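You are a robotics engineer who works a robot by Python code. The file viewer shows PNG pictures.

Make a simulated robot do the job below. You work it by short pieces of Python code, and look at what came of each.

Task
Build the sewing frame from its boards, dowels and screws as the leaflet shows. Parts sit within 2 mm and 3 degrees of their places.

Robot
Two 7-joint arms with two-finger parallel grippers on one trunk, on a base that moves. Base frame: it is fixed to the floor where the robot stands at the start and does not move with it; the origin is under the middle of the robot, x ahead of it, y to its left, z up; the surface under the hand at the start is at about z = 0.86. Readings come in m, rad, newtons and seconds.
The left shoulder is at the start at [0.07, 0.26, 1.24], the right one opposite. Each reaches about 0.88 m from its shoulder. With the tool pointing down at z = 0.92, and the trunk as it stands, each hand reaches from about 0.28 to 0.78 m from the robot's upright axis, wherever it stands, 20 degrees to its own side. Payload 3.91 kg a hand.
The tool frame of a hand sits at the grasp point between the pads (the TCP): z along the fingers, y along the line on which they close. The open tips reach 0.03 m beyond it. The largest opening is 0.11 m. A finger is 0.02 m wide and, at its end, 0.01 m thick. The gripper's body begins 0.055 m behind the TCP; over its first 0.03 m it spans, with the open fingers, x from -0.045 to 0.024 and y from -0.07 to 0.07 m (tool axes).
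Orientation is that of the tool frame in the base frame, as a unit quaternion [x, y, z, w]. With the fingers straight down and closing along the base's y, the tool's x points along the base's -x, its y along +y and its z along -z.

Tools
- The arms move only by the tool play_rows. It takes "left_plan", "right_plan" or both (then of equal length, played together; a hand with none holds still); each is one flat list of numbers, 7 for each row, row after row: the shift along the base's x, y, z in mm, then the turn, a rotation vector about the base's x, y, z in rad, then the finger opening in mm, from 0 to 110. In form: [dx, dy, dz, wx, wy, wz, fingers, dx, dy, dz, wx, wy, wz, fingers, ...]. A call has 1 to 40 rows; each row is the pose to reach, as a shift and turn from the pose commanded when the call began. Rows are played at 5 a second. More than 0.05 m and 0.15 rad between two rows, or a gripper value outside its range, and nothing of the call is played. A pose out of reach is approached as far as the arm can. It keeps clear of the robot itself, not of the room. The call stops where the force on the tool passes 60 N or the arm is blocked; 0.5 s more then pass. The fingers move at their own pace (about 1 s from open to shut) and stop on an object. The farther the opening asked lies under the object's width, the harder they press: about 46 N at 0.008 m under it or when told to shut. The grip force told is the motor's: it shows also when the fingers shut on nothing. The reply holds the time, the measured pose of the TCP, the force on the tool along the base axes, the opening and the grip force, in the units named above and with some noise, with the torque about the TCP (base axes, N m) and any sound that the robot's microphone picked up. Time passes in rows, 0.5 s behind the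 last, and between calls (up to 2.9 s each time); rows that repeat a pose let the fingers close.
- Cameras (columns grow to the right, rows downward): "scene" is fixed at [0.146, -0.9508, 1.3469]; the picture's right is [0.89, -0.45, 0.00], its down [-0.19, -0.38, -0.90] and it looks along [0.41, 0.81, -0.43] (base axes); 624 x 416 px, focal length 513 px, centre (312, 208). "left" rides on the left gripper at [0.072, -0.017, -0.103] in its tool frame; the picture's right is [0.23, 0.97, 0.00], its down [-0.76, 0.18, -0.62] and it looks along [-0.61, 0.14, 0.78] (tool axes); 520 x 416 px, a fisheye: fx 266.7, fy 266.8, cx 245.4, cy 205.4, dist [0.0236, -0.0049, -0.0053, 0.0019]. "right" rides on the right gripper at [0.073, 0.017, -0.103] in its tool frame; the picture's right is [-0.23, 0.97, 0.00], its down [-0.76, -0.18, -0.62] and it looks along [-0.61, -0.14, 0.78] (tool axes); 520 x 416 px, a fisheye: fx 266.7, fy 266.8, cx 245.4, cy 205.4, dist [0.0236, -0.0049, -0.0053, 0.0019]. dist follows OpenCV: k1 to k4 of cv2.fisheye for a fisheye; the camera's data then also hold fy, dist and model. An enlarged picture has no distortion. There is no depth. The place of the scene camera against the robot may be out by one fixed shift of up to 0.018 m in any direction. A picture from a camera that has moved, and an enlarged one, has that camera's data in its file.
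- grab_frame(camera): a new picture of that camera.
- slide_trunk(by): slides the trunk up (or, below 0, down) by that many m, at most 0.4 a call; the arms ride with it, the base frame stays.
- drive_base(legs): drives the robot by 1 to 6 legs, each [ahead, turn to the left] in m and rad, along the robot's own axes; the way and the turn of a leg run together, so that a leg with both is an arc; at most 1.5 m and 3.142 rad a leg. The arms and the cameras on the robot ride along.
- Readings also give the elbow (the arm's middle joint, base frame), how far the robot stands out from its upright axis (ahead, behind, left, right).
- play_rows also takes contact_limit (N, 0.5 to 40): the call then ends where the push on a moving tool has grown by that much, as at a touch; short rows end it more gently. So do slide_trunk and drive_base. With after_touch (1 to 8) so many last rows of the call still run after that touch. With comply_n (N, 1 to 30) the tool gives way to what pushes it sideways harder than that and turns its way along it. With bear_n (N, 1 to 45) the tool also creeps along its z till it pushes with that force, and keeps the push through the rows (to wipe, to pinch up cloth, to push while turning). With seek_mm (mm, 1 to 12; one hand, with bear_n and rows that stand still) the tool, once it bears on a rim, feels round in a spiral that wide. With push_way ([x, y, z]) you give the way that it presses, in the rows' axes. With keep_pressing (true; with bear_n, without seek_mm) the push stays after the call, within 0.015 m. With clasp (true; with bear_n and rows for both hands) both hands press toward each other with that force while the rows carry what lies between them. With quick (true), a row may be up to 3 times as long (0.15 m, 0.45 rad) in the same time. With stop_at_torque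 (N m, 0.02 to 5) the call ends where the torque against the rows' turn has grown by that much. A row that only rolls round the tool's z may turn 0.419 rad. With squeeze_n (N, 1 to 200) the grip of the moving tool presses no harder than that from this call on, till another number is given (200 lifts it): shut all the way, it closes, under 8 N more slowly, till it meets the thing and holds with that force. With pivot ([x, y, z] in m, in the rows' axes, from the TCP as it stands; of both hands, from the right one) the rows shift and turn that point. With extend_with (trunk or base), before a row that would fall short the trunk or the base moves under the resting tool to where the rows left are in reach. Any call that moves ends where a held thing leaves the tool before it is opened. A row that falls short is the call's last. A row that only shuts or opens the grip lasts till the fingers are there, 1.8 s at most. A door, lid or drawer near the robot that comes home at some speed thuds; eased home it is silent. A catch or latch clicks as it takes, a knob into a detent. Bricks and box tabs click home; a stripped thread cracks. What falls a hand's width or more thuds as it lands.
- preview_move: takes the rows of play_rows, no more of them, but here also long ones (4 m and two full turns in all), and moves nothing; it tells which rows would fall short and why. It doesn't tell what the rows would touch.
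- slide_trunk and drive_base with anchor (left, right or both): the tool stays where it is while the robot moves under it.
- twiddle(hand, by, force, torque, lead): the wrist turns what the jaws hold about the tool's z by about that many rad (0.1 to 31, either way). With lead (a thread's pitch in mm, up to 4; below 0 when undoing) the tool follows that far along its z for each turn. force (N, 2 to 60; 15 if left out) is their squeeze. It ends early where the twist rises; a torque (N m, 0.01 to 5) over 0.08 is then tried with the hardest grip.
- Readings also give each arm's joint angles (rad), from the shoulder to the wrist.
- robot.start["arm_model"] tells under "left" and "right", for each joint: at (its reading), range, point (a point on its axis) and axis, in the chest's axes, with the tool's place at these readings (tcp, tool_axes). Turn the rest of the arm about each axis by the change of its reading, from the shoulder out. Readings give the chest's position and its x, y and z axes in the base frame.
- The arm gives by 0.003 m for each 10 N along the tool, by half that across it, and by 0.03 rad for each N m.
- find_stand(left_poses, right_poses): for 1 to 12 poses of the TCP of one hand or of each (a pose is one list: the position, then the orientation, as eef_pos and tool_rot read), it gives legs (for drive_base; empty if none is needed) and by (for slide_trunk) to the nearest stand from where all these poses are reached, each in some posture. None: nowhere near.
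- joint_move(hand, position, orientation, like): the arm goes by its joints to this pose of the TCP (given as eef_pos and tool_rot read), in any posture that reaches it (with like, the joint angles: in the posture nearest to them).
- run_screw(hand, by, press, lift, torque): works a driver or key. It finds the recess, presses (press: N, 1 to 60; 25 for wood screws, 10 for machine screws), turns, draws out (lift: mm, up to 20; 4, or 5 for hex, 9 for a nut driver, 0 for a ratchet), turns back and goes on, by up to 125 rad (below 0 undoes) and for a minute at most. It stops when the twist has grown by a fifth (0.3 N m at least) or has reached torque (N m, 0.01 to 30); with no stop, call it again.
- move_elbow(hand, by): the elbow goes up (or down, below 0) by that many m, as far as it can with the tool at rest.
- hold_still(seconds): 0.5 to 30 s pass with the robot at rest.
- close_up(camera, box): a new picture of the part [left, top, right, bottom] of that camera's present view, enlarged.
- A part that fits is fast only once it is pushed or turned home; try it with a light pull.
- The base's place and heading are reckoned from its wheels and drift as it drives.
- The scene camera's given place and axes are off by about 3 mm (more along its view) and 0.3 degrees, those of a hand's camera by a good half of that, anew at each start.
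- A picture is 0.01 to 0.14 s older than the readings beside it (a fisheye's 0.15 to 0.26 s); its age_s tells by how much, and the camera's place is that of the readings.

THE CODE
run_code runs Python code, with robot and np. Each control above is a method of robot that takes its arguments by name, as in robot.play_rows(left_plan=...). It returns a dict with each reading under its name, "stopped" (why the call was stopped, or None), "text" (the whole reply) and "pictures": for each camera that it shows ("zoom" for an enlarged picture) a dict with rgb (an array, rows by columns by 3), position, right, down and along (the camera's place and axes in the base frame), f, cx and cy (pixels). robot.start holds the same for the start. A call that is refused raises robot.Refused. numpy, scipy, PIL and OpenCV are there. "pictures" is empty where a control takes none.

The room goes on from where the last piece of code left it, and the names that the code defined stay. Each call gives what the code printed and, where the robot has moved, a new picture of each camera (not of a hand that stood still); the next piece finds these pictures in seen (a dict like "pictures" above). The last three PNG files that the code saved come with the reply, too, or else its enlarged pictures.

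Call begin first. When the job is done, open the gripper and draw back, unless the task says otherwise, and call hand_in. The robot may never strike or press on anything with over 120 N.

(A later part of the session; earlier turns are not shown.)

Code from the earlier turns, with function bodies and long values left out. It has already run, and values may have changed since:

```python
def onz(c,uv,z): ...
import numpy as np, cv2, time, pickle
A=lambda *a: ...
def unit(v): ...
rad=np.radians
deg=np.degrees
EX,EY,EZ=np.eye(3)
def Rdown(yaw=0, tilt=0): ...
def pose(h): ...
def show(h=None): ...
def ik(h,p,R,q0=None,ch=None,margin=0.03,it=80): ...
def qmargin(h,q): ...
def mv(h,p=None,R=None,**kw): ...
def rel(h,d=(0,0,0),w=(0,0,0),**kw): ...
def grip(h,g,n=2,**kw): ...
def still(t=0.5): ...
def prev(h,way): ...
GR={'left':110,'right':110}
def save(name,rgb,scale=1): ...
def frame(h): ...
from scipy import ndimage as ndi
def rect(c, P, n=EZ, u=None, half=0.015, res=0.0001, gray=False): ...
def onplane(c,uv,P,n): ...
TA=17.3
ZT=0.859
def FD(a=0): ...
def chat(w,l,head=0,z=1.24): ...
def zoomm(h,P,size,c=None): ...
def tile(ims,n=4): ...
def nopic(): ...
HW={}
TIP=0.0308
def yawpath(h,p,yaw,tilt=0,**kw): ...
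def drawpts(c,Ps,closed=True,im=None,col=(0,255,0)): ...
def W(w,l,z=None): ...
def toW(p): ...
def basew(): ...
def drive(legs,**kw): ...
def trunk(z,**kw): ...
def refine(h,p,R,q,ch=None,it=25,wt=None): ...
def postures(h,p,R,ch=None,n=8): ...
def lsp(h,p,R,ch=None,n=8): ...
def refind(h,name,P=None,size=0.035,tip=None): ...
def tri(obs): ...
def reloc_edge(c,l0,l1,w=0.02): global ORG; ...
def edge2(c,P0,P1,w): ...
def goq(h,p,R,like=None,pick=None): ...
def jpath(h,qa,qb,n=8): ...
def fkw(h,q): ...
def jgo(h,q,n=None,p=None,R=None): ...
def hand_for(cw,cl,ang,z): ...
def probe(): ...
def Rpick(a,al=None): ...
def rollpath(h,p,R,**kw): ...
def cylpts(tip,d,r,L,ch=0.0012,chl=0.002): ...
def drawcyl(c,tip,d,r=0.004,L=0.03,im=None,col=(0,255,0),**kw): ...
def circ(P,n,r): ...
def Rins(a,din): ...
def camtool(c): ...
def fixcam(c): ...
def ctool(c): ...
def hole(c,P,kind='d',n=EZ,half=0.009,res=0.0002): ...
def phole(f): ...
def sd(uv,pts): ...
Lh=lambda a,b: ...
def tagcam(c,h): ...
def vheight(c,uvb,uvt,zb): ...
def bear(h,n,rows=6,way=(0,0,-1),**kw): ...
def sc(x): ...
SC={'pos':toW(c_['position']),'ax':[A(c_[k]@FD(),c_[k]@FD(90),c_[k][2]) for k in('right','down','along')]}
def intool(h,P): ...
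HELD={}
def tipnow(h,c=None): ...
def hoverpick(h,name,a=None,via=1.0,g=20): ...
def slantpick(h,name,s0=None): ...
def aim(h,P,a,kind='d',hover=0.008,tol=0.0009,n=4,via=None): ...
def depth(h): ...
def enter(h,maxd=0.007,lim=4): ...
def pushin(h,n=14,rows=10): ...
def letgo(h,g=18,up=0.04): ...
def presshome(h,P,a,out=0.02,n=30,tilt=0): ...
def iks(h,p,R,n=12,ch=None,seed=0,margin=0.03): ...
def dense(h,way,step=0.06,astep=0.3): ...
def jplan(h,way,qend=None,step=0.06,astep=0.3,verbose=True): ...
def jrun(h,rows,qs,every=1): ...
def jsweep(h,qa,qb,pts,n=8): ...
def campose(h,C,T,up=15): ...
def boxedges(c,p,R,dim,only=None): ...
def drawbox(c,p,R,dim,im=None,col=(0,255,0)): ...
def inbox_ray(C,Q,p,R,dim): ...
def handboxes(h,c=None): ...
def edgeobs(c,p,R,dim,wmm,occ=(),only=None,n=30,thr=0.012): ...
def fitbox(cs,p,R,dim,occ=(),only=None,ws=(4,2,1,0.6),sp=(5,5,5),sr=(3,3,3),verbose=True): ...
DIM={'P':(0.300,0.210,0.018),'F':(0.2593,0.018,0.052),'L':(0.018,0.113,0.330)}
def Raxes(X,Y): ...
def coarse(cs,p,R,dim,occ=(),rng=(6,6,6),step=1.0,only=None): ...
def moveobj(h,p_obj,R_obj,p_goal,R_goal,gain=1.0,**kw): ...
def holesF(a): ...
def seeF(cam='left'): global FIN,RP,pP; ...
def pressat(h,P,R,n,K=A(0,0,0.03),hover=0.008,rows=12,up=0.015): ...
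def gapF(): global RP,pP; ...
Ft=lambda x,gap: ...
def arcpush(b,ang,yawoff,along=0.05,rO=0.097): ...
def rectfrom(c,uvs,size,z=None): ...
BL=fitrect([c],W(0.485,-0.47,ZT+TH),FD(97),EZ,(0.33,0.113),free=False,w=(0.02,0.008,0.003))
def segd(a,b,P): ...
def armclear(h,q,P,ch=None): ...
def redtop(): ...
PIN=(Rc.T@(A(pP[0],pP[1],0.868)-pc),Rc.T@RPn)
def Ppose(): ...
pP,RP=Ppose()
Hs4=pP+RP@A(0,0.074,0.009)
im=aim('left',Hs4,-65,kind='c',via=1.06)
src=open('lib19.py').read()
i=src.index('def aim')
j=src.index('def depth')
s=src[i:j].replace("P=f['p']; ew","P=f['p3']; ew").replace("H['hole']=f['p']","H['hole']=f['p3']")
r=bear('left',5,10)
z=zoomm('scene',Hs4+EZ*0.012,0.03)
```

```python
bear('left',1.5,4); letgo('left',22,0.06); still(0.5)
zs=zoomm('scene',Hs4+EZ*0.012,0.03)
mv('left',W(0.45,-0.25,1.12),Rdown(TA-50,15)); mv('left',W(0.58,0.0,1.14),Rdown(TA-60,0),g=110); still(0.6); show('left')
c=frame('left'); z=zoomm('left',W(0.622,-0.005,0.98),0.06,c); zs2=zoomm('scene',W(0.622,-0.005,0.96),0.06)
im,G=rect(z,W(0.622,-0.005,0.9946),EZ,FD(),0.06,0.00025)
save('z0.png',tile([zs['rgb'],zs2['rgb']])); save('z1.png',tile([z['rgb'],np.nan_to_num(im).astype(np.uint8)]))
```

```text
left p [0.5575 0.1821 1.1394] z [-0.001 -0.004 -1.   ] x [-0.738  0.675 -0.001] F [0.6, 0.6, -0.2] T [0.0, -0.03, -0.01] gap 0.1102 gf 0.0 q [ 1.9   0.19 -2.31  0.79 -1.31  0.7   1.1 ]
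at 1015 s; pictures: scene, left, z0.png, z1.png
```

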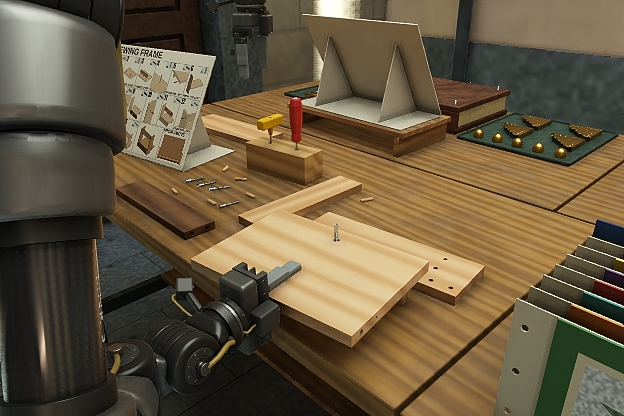

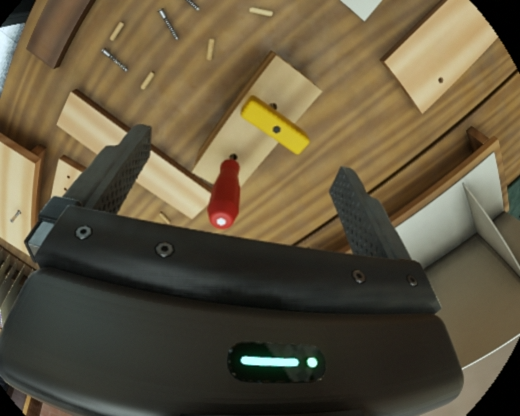

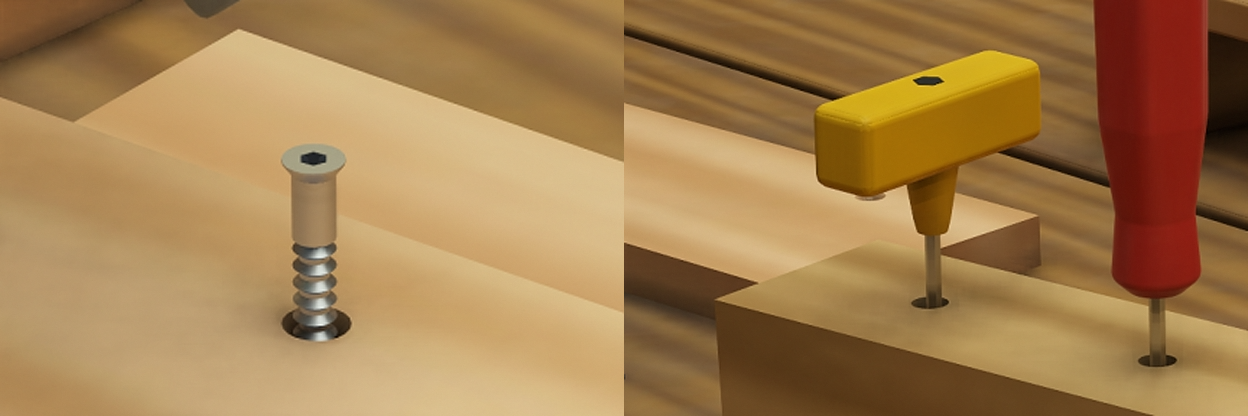

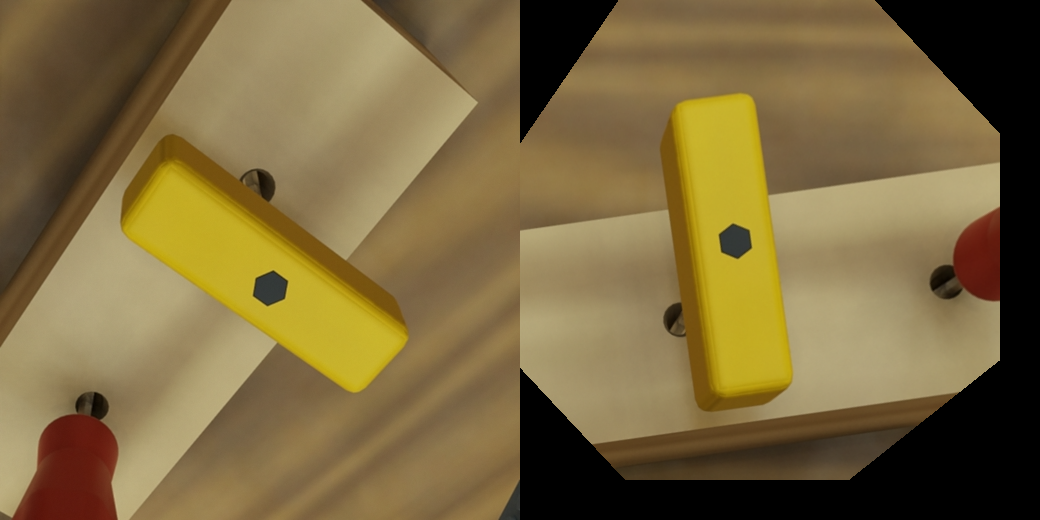

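```python
KEY=onz(z,A(270.5,288),0.9946); print(toW(KEY),toW(tri([(z,(270.5,288)),(zs2,(929-624,81))])))
e1=onz(z,A(147,195),0.9946); e2=onz(z,A(381,365),0.9946); ka=deg(np.arctan2((e2-e1)@FD(90),(e2-e1)@FD())); print(ka,np.linalg.norm(e2-e1))
KA=7.6; R=Rdown(TA+KA-90); p=KEY.copy(); p[2]=0.9946-0.012+0.008
way=[(p+EZ*0.07,R),(p,R),(p+EZ*0.09,R)]; t=prev('left',way); print(t)
if 'every' in t:
    mv('left',*way[0],g=100); still(0.6); c=frame('left'); z=zoomm('left',KEY,0.05,c); save('z0.png',drawpts(z,circ(KEY,EZ,0.004)))
```

```text
[0.6217 0.0014 0.9946] [ 0.6243 -0.0002  0.9937]
7.675630139210096 0.07221406250467158
left hand would fall short: row 1, 2, 3 (row 1: joint 3 at its end (1 is at the shoulder); short by 0.019 m and 0.087 rad; another posture of the arm reaches the last pose; with extend_with the robot looks for a place from which the rows are in reach)
at 1015 s; pictures: scene
```

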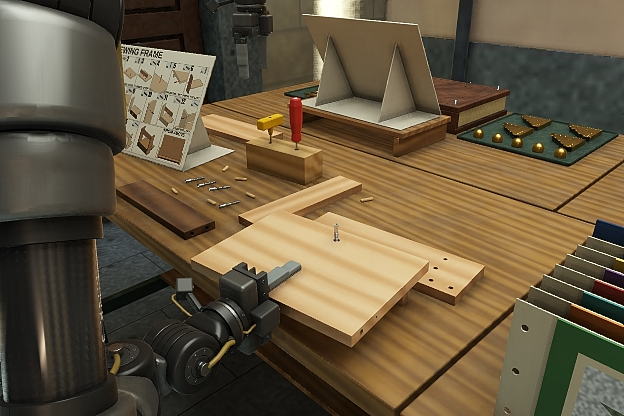

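```python
mv('left',W(0.54,0.0,1.12),Rdown(TA+KA-90)); show('right')
drive([[0.035,0]],anchor='right'); still(0.6); show('right')
c=frame('left'); z=zoomm('left',KEY,0.05,c)
def keytop(z,P):
    im,G=rect(z,P,EZ,FD(),0.015,0.0001); m=(im[...,0]<110)&(im[...,0]-im[...,2]<25); lab,k=ndi.label(m); i=np.argmax(np.bincount(lab.ravel())[1:])+1
    return G[lab==i].mean(0),(lab==i).sum()*0.01
KEY,ar=keytop(z,KEY); print(toW(KEY),ar)
p=KEY.copy(); p[2]=0.9946-0.012+0.008
way=[(p+EZ*0.07,R),(p,R),(p+EZ*0.09,R)]; t=prev('left',way); print(t); nopic()
```

```text
right p [ 0.3822 -0.3691  0.9199] z [0.905 0.425 0.016] x [-0.425  0.905  0.   ] F [-0.6, 0.4, -7.0] T [-0.2, 0.35, -0.03] gap 0.0181 gf 45.8 q [-0.35  0.5  -0.94  2.03  0.9   0.12  1.67]
drive  (array([-0.0648, -0.2794]), 0.05, 1.3157)
right p [ 0.3821 -0.3694  0.9199] z [0.903 0.428 0.019] x [-0.428  0.904 -0.001] F [0.2, 0.8, -6.9] T [-0.1, 0.39, -0.07] gap 0.0181 gf 45.8 q [-0.43  0.51 -0.96  2.06  0.93  0.19  1.65]
[0.6225 0.0009 0.9946] 44.61
every row is in reach
at 1018 s; pictures: scene, left
```

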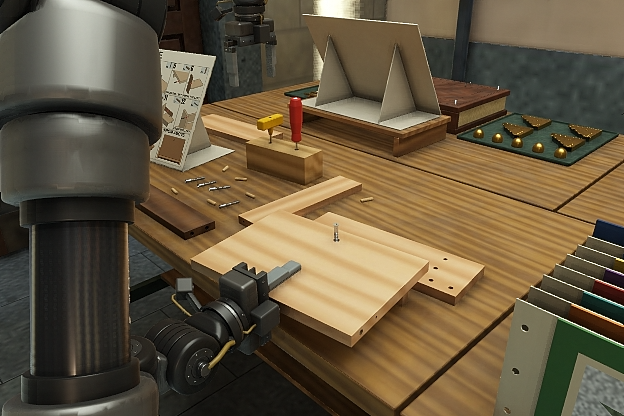

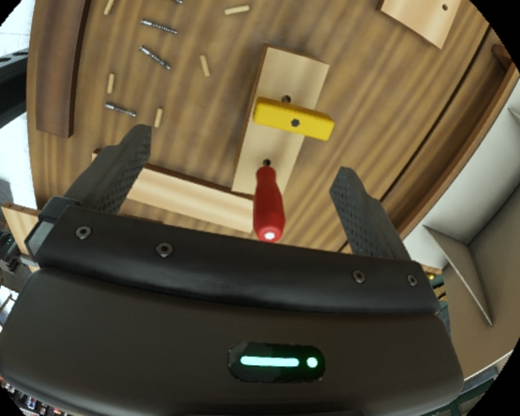

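```python
mv('left',*way[0],g=100); r=mv('left',p,R,step=0.01,contact_limit=5); assert r['stopped'] is None
for it in range(3):
    still(0.6); c=frame('left'); z=zoomm('left',KEY,0.03,c); pc,Rc=ctool(z); k,ar=keytop(z,KEY); k3=z['position']+(k-z['position'])*np.sqrt(44.6/ar)
    e=Rc.T@(k-pc); print((e*1000).round(1),ar,(Rc.T@(k3-pc)*1000).round(1),Rc[:,2])
    if abs(e[0])<0.0008 and abs(e[1])<0.002: break
    rel('left',Rc@A(e[0],e[1],0)*0.8)
grip('left',0,3); show('left'); KEYP=pose('left')
r=rel('left',(0,0,0.10),step=0.006,contact_limit=6); print(r['stopped']); r=still(0.8); show('left'); print(r['left_mean force'])
pc,Rc=ctool(frame('left')); z=zoomm('left',pc+Rc@A(0,0,0.09),0.045); zs=zoomm('scene',pc+Rc@A(0,0,0.06),0.07); save('z0.png',tile([z['rgb'],zs['rgb']]),1.2)
```

```text
[-0.3 -0.6 -2.6] 50.19 [ 3.8 -1.6 -8.4] [ 0.0062 -0.0002 -1.    ]
left p [0.5979 0.1946 0.9892] z [-0.002 -0.006 -1.   ] x [-0.425  0.905 -0.005] F [0.3, -0.4, -0.3] T [0.02, -0.08, 0.05] gap 0.0753 gf 45.8 q [ 1.61  0.16 -2.28  0.64 -1.13  0.58  0.73]
None
left p [0.5964 0.1952 1.0894] z [-0.002 -0.006 -1.   ] x [-0.425  0.905 -0.005] F [0.2, 0.3, 0.2] T [-0.04, -0.02, 0.0] gap 0.0753 gf 45.0 q [ 1.78  0.18 -2.26  0.72 -1.28  0.63  0.69]
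[-0.19, 0.44, -0.53]
at 1029 s; pictures: scene, left, z0.png
```

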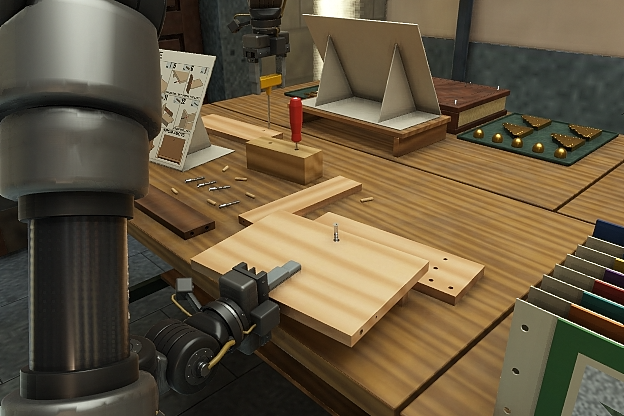

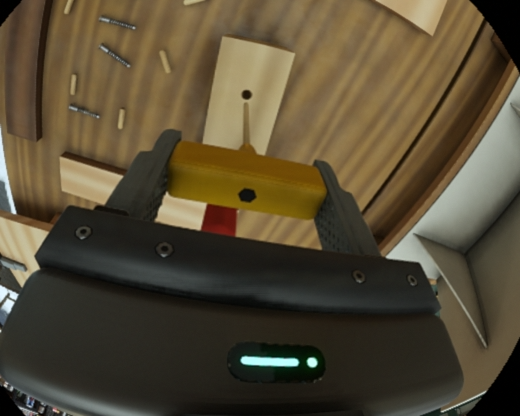

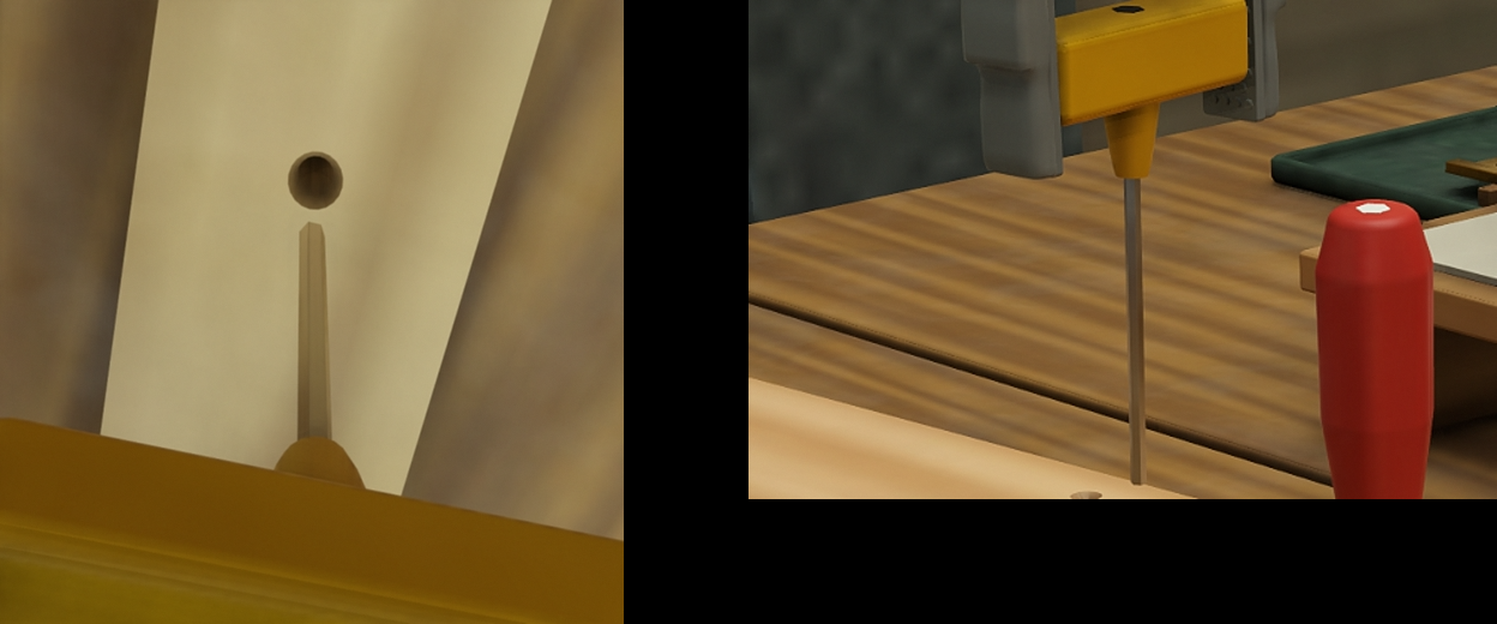

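```python
top=pc+Rc@A(0,0,-0.004); n_=unit(A(zs['along'][0],zs['along'][1],0))
a=onplane(zs,A(1128-749,9)/1.2,top,n_); b=onplane(zs,A(1138-749,484)/1.2,top,n_); print(Rc.T@(a-pc),Rc.T@(b-pc),np.linalg.norm(a-b))
KL=np.linalg.norm(a-b); zt=-0.004+KL
tp=onplane(z,A(312.5,230)/1.2,pc+Rc@A(0,0,zt),Rc[:,2]); KT=Rc.T@(tp-pc); print(KT)
hb=hole(z,onz(z,A(315,180)/1.2,0.925),'c'); print(toW(hb['p']),hb['r'])
print(toW(tri([(z,A(312.5,230)/1.2),(zs,A(1138-749,484)/1.2)])),toW(tp))
```

```text
[-0.0036  0.0028 -0.0043] [-0.0005  0.0012  0.1257] 0.1299757695452014
[ 0.0054 -0.0011  0.126 ]
[0.6211 0.0042 0.925 ] 0.0055145701075513245
[0.6221 0.0042 0.9633] [0.6196 0.0063 0.9644]
at 1029 s; pictures: none, as the robot has not moved
```

```python
rel('left',(0,0,0.03)); mv('left',W(0.50,-0.03,1.125)); mv('left',W(0.40,-0.36,1.125),Rdown(TA-44)); still(0.6); show('left')
def keyline(zs,p,R):
    """shaft's middle in the scene picture, at two heights; lateral place in mm"""
    n_=unit(A(zs['along'][0],zs['along'][1],0)); lat=np.cross(n_,EZ); out=[]
    im,G=rect(zs,p+R@A(0,0,0.085),n_,EZ,(0.05,0.014),0.0001); return np.nan_to_num(im).astype(np.uint8)
ims=[]
for yw in(-44,-134,-224):
    yawpath('left',W(0.40,-0.36,1.125),TA+yw); still(0.7); p,R=ctool(frame('left')); zs=zoomm('scene',p+R@A(0,0,0.075),0.065)
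    n_=unit(A(zs['along'][0],zs['along'][1],0)); im,G=rect(zs,p+R@A(0,0,0.065),n_,EZ,(0.07,0.03),0.00015); im=np.ascontiguousarray(np.nan_to_num(im).astype(np.uint8)); cv2.line(im,(200,0),(200,im.shape[0]),(0,255,0),1); ims.append(im); print(R[:,2])
save('z0.png',tile(ims))
```

```text
left p [ 0.4935 -0.2154  1.1253] z [-0.002  0.    -1.   ] x [-0.894  0.448  0.002] F [0.6, 0.0, -1.0] T [-0.02, 0.02, 0.04] gap 0.0753 gf 45.1 q [ 1.96 -0.22 -1.85  1.49 -1.23  0.41  2.52]
[-0.0012  0.0008 -1.    ]
[ 0.0003 -0.0016 -1.    ]
[-0.0048 -0.0048 -1.    ]
at 1044 s; pictures: scene, left, z0.png
```

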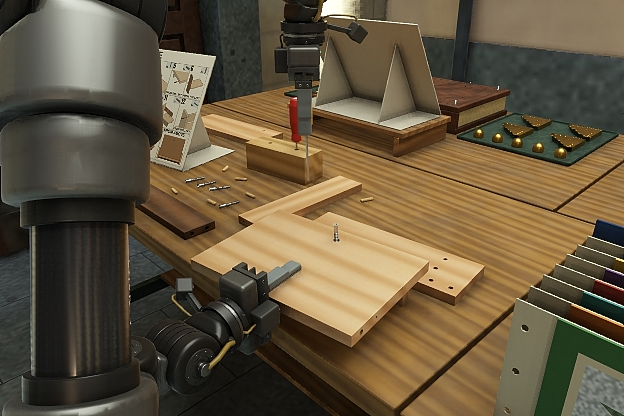

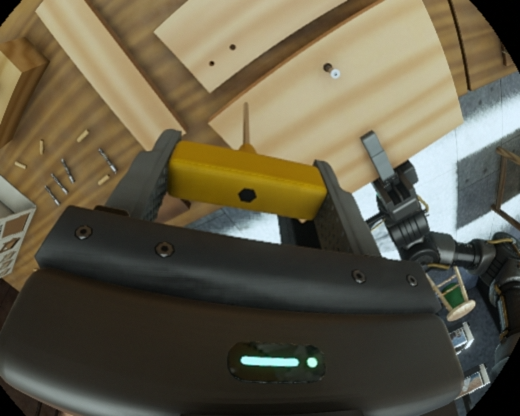

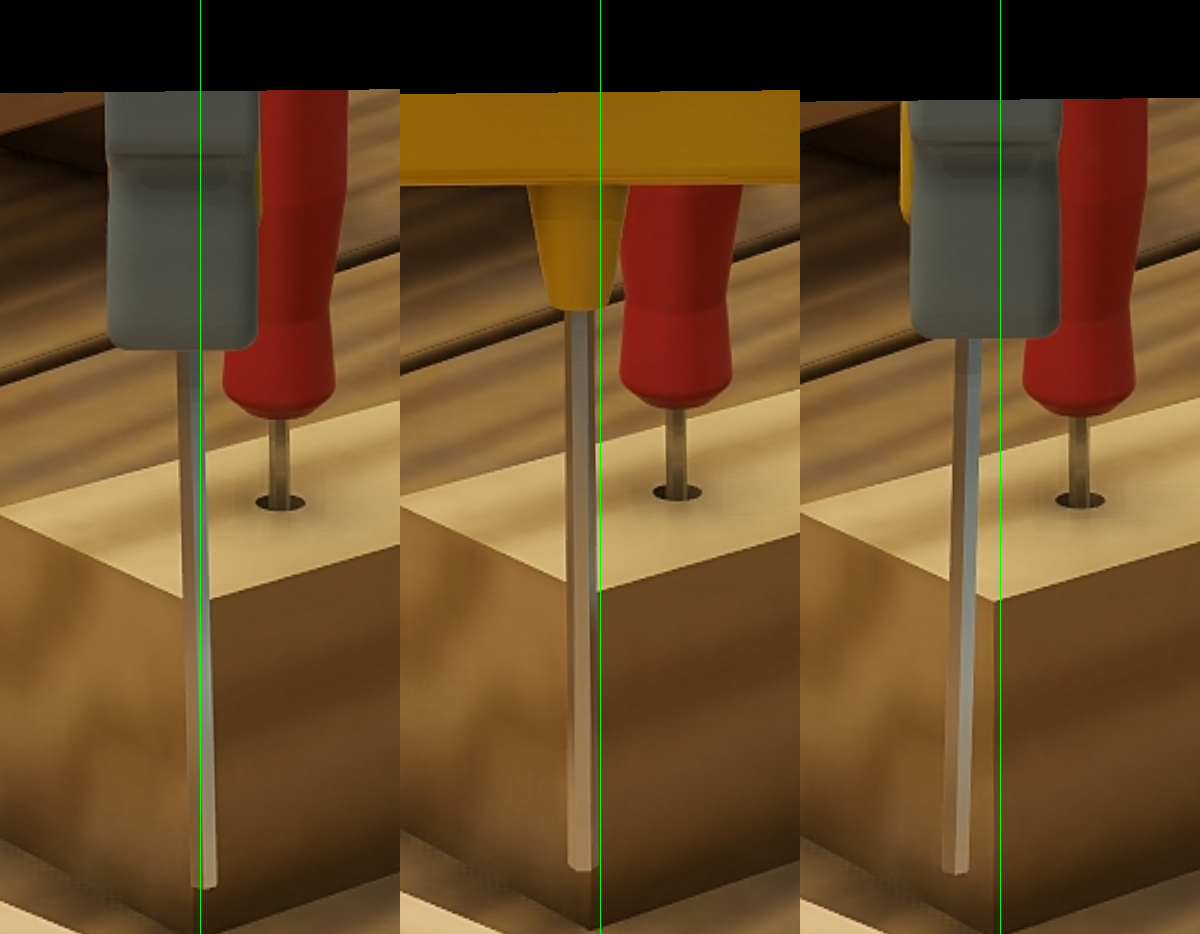

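```python
KT=A(0.0050,-0.0011,0.1275)
head=HELD['left']['hole']+EZ*0.029; R=Rdown(TA-224)
mv('left',head+EZ*0.04-R@KT,R); mv('left',head+EZ*0.012-R@KT,R,step=0.008); still(0.7)
def keyview(head):
    c=frame('left'); z=zoomm('left',head+EZ*0.004,0.016,c); pc,Rc=ctool(z)
    zs=zoomm('scene',head+EZ*0.004,0.022); n_=unit(A(zs['along'][0],zs['along'][1],0))
    im,G=rect(zs,head+EZ*0.004,-n_,EZ,(0.026,0.02),0.0001); im=np.ascontiguousarray(np.nan_to_num(im).astype(np.uint8))
    return z,zs,im
z,zs,im=keyview(head); pc,Rc=ctool(z)
save('z0.png',tile([drawpts(z,circ(pc+Rc@KT,EZ,0.0023),im=drawpts(z,circ(head,EZ,0.005))),im]),1.4)
```

```text
[left] left hand out of reach, approached as far as the arm can: row 4 (row 4: joint 2, 5 at its end (1 is at the shoulder); short by 0.011 m and 0.0 rad)
Traceback (most recent call last):
  File "code126", line 3, in <module>
    mv('left',head+EZ*0.04-R@KT,R); mv('left',head+EZ*0.012-R@KT,R,step=0.008); still(0.7)
    ~~^^^^^^^^^^^^^^^^^^^^^^^^^^^^
Short: left hand out of reach, approached as far as the arm can: row 4 (row 4: joint 2, 5 at its end (1 is at the shoulder); short by 0.011 m and 0.0 rad)
at 1046 s; pictures: scene, left
```

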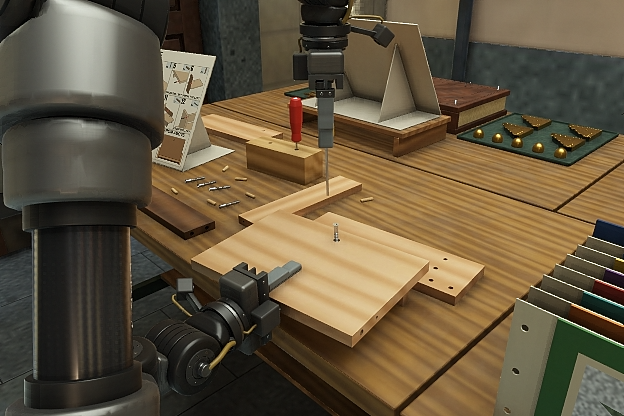

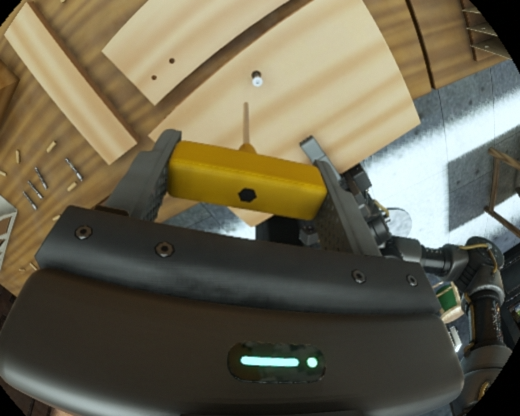

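```python
print(toW(head)); R=Rdown(TA-224)
for bw,hd,cz,l_ in [(-0.065,0,1.42,-0.453),(-0.14,0,1.32,-0.453),(-0.14,0,1.42,-0.453),(-0.14,-12,1.36,-0.453),(-0.065,0,1.40,-0.38),(-0.14,0,1.40,-0.36),(-0.14,0,1.32,-0.36)]:
    ch=chat(bw,-0.28,hd,cz); out=[]
    for z_ in (1.10,1.055):
        q,e=ik('left',W(0.38,l_,z_),R,None,ch,0.0); q=refine('left',W(0.38,l_,z_),R,q,ch,10) if e<1e-3 else q; out.append((round(qmargin('left',q),2),round(e,4)))
    print(bw,hd,cz,l_,out,q.round(2))
```

```text
[ 0.3728 -0.4477  0.963 ]
-0.065 0 1.42 -0.453 [(np.float64(0.0), np.float64(0.0163)), (np.float64(0.0), np.float64(0.0176))] [ 1.31 -0.4  -1.56  1.02 -1.47 -0.26 -0.94]
-0.14 0 1.32 -0.453 [(np.float64(0.0), np.float64(0.0279)), (np.float64(0.0), np.float64(0.0282))] [ 1.57 -0.4  -1.57  0.88 -1.47 -0.01 -1.06]
-0.14 0 1.42 -0.453 [(np.float64(0.0), np.float64(0.03)), (np.float64(0.0), np.float64(0.0317))] [ 1.36 -0.4  -1.6   0.79 -1.34 -0.18 -1.18]
-0.14 -12 1.36 -0.453 [(np.float64(0.15), np.float64(0.0001)), (np.float64(0.14), np.float64(0.0002))] [ 1.71 -0.26 -2.04  1.11 -1.16  0.34 -0.72]
-0.065 0 1.4 -0.38 [(np.float64(0.11), np.float64(0.0)), (np.float64(0.11), np.float64(0.0))] [ 1.59 -0.29 -1.91  1.37 -1.24  0.08 -0.67]
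-0.14 0 1.4 -0.36 [(np.float64(0.12), np.float64(0.0001)), (np.float64(0.11), np.float64(0.0002))] [ 1.59 -0.29 -1.97  1.09 -1.21  0.2  -0.93]
-0.14 0 1.32 -0.36 [(np.float64(0.13), np.float64(0.0)), (np.float64(0.13), np.float64(0.0))] [ 1.8  -0.28 -1.99  1.21 -1.19  0.37 -0.82]
at 1046 s; pictures: none, as the robot has not moved
```

```python
mv('left',W(0.42,-0.30,1.14),R); drive([[-0.025,0],[0,rad(-14)]],anchor='right'); still(0.6); show()
head=W(0.38,-0.453,0.958)
mv('left',head+EZ*0.04-R@KT,R); still(0.7); z=zoomm('left',head,0.02)
def findhead(z,P):
    im,G=rect(z,P,EZ,FD(),0.016,0.0001); b=im[...,2]/(im[...,0]+5); m=np.nan_to_num(b)>0.5*(np.nanmedian(b)+np.nanpercentile(b,97))
    m=ndi.binary_fill_holes(ndi.binary_closing(m,iterations=3)); m=ndi.binary_opening(m,iterations=25); lab,k=ndi.label(m); i=np.argmax(np.bincount(lab.ravel())[1:])+1
    p=G[lab==i].mean(0); d=2*np.sqrt((lab==i).sum()*0.01/np.pi); return p,d
p_,d_=findhead(z,head); print(toW(p_),d_); save('z0.png',drawpts(z,circ(p_,EZ,d_/2000)))
```

```text
drive  (array([-0.0941, -0.2757]), -14.05, 1.3161)
left p [ 0.4889 -0.2804  1.1401] z [ 0.003 -0.003 -1.   ] x [ 0.762 -0.647  0.004] F [0.5, 0.0, 0.1] T [0.04, -0.02, 0.0] gap 0.0753 gf 46.0 q [ 1.99 -0.07 -1.87  1.59 -1.23  0.41 -0.67]
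right p [ 0.3826 -0.3688  0.9186] z [0.906 0.424 0.025] x [-0.424  0.906  0.001] F [-0.3, -1.7, -6.2] T [-0.12, 0.36, -0.03] gap 0.0181 gf 46.1 q [-0.2   0.46 -1.03  1.97  0.71  0.05  1.67]
[ 0.3768 -0.4552  0.958 ] 9.683044979462679
at 1054 s; pictures: scene, left, z0.png
```

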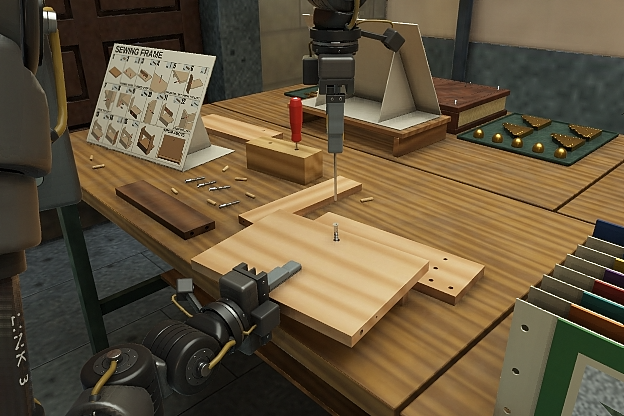

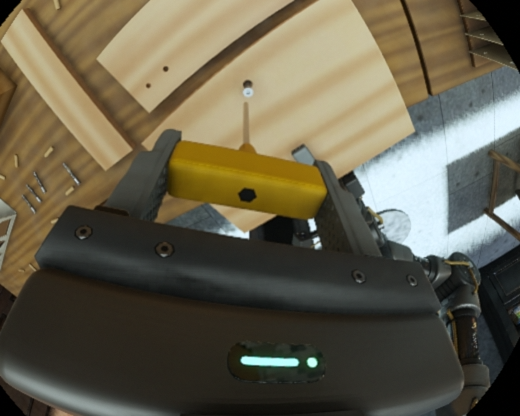

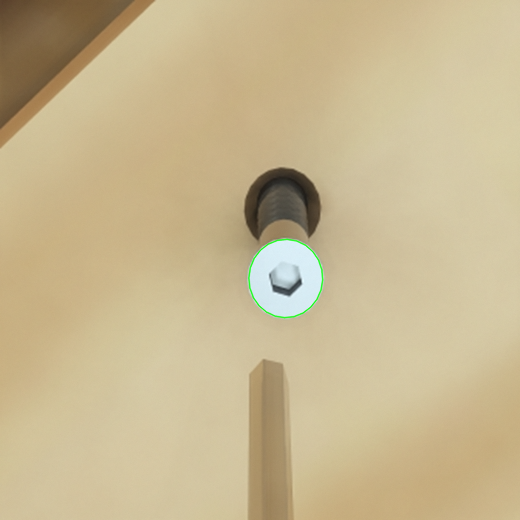

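```python
import glob,re,os
fs=sorted(glob.glob('lib*.py'),key=lambda s:int(re.findall(r'\d+',s)[0]))
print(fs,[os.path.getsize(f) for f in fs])
import ast
defs={}
for f in fs:
    src=open(f).read()
    t=ast.parse(src)
    for n in t.body:
        if isinstance(n,(ast.FunctionDef,ast.ClassDef)):
            defs[n.name]=(f,ast.get_source_segment(src,n))
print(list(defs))
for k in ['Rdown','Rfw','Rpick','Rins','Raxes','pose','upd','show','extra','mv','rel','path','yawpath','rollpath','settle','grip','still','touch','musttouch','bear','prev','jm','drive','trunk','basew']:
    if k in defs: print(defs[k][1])
```

```text
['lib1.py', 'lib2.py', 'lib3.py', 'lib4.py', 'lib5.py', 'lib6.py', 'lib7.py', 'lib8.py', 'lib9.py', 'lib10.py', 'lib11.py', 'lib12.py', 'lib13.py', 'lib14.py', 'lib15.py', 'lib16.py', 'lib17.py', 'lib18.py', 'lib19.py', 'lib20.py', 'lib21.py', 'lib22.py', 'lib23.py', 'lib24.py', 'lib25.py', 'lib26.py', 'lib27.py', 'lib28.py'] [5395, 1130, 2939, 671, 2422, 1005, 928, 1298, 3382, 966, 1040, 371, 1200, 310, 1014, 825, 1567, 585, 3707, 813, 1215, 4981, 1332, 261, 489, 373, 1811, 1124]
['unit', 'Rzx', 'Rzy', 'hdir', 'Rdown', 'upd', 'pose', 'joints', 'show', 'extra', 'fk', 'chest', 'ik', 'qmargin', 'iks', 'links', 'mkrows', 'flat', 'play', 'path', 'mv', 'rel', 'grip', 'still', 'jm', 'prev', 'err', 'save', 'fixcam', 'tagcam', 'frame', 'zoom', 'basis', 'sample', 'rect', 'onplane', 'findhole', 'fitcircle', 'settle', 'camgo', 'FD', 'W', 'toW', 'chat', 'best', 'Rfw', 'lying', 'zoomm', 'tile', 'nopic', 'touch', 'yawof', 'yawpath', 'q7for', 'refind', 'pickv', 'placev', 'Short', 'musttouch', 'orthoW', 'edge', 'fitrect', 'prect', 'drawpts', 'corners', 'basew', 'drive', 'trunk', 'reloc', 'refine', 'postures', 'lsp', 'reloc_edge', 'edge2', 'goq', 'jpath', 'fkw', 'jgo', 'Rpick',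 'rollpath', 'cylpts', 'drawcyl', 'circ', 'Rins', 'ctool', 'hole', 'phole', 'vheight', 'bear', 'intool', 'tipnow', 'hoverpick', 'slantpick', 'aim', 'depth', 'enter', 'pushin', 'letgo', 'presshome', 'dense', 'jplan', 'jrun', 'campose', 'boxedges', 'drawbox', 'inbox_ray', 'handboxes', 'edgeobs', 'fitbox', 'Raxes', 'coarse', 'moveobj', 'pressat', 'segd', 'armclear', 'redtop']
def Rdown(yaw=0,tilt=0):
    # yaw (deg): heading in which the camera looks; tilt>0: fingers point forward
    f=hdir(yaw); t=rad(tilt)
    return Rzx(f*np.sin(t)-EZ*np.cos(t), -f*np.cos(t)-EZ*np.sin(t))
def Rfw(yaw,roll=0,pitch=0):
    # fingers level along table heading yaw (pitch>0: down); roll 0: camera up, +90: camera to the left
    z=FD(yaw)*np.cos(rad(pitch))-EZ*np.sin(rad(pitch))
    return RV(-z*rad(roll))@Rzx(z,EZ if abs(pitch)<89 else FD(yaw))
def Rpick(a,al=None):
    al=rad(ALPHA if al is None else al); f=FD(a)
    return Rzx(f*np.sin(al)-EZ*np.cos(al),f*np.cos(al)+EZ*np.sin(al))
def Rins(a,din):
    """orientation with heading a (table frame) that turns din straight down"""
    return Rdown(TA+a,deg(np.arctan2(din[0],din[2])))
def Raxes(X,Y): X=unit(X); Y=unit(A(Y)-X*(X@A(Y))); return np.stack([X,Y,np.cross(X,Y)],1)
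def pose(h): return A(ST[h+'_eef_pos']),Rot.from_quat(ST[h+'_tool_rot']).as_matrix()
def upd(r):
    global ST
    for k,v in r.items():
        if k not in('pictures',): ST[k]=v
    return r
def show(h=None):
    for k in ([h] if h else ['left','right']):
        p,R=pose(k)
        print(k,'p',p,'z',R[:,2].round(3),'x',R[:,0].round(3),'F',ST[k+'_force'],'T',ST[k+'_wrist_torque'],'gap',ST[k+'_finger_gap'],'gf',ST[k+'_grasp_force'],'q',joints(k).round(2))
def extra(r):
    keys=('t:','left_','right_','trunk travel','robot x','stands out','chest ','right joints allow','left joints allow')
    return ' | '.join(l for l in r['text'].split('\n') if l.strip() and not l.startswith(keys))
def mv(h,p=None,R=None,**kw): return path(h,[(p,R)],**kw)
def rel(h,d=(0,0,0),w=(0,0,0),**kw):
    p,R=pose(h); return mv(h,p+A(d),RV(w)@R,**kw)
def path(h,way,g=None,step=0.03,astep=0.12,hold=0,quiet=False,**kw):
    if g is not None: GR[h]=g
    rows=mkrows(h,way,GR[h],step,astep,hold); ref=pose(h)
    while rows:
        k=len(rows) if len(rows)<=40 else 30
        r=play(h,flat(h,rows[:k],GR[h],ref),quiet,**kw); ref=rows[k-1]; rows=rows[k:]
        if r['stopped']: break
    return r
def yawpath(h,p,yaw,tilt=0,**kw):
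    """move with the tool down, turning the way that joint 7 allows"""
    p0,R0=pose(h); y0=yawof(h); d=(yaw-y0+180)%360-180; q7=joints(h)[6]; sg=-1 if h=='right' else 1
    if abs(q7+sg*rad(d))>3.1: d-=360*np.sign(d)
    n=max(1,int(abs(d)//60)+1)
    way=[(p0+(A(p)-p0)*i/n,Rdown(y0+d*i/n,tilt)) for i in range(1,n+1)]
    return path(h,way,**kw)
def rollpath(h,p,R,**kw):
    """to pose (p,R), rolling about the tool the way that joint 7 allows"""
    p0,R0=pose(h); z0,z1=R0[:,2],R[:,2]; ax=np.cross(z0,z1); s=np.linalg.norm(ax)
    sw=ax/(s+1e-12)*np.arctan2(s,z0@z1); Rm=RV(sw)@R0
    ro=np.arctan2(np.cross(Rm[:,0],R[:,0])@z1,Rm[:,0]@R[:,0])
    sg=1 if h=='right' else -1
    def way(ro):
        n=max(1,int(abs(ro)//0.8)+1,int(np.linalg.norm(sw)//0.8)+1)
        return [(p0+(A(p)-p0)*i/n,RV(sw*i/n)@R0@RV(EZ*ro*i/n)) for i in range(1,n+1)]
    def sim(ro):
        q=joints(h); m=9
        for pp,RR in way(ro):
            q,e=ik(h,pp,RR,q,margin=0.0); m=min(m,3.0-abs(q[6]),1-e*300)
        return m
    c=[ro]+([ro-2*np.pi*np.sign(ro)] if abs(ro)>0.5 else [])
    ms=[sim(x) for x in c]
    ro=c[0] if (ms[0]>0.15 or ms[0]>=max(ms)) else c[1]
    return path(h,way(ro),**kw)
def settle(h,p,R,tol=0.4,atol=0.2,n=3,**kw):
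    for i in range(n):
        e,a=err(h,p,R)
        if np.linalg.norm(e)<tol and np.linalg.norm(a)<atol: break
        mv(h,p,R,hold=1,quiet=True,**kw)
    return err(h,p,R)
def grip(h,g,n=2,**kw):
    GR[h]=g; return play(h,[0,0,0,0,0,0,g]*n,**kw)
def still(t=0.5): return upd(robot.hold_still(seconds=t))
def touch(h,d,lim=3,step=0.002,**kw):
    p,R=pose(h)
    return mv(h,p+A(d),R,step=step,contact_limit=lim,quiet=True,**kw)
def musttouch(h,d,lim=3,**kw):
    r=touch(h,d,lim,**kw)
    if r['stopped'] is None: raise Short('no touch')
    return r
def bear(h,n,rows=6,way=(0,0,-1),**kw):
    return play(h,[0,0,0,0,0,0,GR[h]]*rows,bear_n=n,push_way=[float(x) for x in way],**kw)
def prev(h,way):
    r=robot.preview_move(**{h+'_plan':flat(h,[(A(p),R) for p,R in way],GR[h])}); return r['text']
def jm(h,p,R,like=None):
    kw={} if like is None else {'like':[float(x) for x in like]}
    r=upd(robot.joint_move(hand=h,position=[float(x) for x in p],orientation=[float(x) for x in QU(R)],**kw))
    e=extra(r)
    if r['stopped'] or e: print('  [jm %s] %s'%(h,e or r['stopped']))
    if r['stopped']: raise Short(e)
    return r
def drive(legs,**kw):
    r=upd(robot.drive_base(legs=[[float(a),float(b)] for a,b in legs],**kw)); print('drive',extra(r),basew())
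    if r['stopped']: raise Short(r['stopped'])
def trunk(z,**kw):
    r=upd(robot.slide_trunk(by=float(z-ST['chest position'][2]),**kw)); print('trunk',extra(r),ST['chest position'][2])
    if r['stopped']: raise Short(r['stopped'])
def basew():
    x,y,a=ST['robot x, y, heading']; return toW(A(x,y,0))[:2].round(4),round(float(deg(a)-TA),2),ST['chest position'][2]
at 1054 s; pictures: none, as the robot has not moved
```

```python
import types,inspect
G=globals()
print([k for k,v in G.items() if isinstance(v,types.FunctionType) and k not in defs])
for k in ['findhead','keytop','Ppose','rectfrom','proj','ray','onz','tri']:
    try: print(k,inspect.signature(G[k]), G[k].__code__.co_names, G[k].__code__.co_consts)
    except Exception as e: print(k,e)
print(DIM,TA,ZT,TIP,KT,PIN,BL,KEYP,SC,GR,HELD)
print(HW)
show(); print(basew())
for c in ['scene','left','right']: save(frame(c)['rgb'],c+'.png')
```

```text
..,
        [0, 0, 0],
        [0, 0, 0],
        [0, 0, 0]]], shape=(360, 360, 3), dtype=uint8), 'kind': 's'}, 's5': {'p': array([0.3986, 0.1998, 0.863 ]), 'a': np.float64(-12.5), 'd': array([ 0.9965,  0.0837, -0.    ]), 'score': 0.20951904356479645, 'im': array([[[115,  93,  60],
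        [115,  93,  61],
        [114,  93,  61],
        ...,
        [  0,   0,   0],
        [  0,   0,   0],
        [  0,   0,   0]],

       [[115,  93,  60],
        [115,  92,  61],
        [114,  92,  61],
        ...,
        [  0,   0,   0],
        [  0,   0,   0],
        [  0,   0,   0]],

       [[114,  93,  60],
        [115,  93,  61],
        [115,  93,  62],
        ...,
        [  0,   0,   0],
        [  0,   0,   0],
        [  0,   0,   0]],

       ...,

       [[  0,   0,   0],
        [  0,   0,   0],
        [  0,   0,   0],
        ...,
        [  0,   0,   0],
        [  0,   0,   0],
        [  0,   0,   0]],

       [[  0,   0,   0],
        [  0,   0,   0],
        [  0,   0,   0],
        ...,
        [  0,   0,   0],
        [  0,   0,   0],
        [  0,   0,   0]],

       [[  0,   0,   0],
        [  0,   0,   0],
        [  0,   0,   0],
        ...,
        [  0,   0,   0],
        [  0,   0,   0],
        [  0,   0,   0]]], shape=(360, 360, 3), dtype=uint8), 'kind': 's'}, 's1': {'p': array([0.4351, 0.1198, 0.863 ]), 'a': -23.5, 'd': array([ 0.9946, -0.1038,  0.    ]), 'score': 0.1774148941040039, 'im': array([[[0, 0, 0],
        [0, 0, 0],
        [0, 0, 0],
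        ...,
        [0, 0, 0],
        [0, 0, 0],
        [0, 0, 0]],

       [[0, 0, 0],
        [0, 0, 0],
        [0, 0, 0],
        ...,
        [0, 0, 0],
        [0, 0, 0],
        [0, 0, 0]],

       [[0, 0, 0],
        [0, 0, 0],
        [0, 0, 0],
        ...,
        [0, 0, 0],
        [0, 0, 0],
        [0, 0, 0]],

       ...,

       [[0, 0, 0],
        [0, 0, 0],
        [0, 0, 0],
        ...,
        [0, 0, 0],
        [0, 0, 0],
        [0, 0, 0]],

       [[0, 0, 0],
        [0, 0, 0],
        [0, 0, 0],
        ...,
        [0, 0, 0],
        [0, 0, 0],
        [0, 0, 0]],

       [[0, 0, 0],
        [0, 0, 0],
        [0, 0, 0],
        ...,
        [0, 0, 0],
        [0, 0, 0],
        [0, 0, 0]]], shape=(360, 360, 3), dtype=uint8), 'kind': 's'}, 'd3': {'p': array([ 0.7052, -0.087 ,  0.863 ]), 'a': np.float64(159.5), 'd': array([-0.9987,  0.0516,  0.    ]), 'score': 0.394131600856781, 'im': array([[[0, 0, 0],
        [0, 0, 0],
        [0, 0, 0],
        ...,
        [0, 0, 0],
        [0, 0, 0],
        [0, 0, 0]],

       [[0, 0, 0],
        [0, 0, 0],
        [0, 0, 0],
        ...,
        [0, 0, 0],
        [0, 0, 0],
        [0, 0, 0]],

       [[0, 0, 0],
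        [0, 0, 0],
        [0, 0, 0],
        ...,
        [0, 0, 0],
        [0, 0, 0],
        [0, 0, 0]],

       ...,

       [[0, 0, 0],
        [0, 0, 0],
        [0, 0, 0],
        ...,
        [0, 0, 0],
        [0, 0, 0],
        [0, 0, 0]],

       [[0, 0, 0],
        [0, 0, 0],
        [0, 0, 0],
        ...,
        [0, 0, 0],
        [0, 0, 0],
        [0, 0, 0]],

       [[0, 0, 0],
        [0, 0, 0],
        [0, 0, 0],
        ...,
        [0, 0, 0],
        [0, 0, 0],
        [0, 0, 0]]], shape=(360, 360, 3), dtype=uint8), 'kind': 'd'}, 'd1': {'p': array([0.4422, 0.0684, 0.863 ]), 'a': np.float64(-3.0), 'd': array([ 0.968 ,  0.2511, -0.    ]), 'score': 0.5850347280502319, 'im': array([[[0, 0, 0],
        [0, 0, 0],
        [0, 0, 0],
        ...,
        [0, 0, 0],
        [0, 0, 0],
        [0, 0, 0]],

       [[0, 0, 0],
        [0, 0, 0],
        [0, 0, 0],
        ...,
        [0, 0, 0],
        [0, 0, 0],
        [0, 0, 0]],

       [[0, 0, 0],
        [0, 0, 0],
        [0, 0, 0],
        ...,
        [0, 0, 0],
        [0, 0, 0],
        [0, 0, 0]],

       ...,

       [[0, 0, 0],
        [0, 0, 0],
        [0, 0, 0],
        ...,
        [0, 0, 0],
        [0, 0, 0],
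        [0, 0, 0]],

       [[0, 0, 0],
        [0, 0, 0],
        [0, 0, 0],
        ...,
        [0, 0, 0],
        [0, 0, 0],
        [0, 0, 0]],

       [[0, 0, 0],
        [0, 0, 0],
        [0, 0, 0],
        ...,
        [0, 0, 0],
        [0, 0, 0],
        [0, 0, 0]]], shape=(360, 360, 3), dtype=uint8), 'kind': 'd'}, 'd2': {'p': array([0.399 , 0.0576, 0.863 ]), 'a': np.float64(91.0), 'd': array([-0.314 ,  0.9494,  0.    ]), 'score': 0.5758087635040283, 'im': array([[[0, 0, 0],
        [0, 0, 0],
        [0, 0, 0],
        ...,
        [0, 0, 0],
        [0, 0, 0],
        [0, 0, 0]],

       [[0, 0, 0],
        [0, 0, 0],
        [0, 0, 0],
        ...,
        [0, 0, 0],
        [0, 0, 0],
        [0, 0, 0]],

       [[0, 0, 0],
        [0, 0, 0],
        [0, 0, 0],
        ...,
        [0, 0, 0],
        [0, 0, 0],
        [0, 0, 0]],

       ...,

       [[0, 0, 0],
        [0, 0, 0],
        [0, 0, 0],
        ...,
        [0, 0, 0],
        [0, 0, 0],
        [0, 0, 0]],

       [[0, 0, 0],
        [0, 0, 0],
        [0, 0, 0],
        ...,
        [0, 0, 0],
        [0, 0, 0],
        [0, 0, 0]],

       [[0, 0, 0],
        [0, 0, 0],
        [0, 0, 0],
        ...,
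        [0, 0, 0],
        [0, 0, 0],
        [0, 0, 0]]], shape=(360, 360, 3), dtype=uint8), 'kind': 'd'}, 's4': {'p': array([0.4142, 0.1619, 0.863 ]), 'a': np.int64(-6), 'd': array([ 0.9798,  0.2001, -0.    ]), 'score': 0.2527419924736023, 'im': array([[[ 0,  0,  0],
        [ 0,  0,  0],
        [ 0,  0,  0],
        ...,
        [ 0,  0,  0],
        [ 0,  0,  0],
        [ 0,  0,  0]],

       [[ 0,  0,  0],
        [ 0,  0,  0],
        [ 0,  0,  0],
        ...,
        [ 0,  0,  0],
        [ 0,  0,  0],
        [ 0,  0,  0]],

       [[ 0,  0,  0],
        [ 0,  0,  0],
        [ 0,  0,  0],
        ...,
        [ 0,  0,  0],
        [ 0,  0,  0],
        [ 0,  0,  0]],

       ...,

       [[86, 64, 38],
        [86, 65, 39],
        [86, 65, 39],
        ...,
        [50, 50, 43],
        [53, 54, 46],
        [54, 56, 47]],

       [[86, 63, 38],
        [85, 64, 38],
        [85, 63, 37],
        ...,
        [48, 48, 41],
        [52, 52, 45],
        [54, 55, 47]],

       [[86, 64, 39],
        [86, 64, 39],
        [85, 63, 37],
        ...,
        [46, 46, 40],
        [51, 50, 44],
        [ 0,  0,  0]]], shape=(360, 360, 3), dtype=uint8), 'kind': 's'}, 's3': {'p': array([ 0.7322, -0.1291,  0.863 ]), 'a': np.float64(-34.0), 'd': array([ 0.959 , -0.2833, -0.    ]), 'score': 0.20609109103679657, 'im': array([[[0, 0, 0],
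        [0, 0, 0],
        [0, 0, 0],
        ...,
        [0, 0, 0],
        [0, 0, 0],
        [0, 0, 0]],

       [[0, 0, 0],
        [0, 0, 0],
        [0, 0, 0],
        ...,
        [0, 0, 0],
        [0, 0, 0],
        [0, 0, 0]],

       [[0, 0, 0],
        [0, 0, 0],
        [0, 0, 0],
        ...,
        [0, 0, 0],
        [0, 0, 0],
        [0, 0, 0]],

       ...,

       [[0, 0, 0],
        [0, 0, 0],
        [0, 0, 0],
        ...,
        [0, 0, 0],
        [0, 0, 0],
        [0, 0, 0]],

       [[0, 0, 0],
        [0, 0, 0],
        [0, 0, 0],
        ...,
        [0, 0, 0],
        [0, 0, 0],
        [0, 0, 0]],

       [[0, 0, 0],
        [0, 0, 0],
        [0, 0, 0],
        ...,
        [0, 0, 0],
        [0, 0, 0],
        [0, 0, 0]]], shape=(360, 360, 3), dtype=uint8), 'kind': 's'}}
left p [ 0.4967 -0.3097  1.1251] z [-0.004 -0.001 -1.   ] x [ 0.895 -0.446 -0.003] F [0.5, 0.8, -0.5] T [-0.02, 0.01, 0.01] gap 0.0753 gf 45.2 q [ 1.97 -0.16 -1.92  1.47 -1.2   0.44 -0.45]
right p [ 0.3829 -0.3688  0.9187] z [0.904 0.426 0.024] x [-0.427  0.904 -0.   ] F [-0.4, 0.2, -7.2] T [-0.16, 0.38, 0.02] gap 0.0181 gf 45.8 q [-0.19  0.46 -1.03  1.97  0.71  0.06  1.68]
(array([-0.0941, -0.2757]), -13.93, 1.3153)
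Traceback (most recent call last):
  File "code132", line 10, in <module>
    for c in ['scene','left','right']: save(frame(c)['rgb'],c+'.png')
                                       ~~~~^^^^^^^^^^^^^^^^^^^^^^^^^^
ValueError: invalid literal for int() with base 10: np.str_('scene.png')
at 1054 s; pictures: none, as the robot has not moved
```

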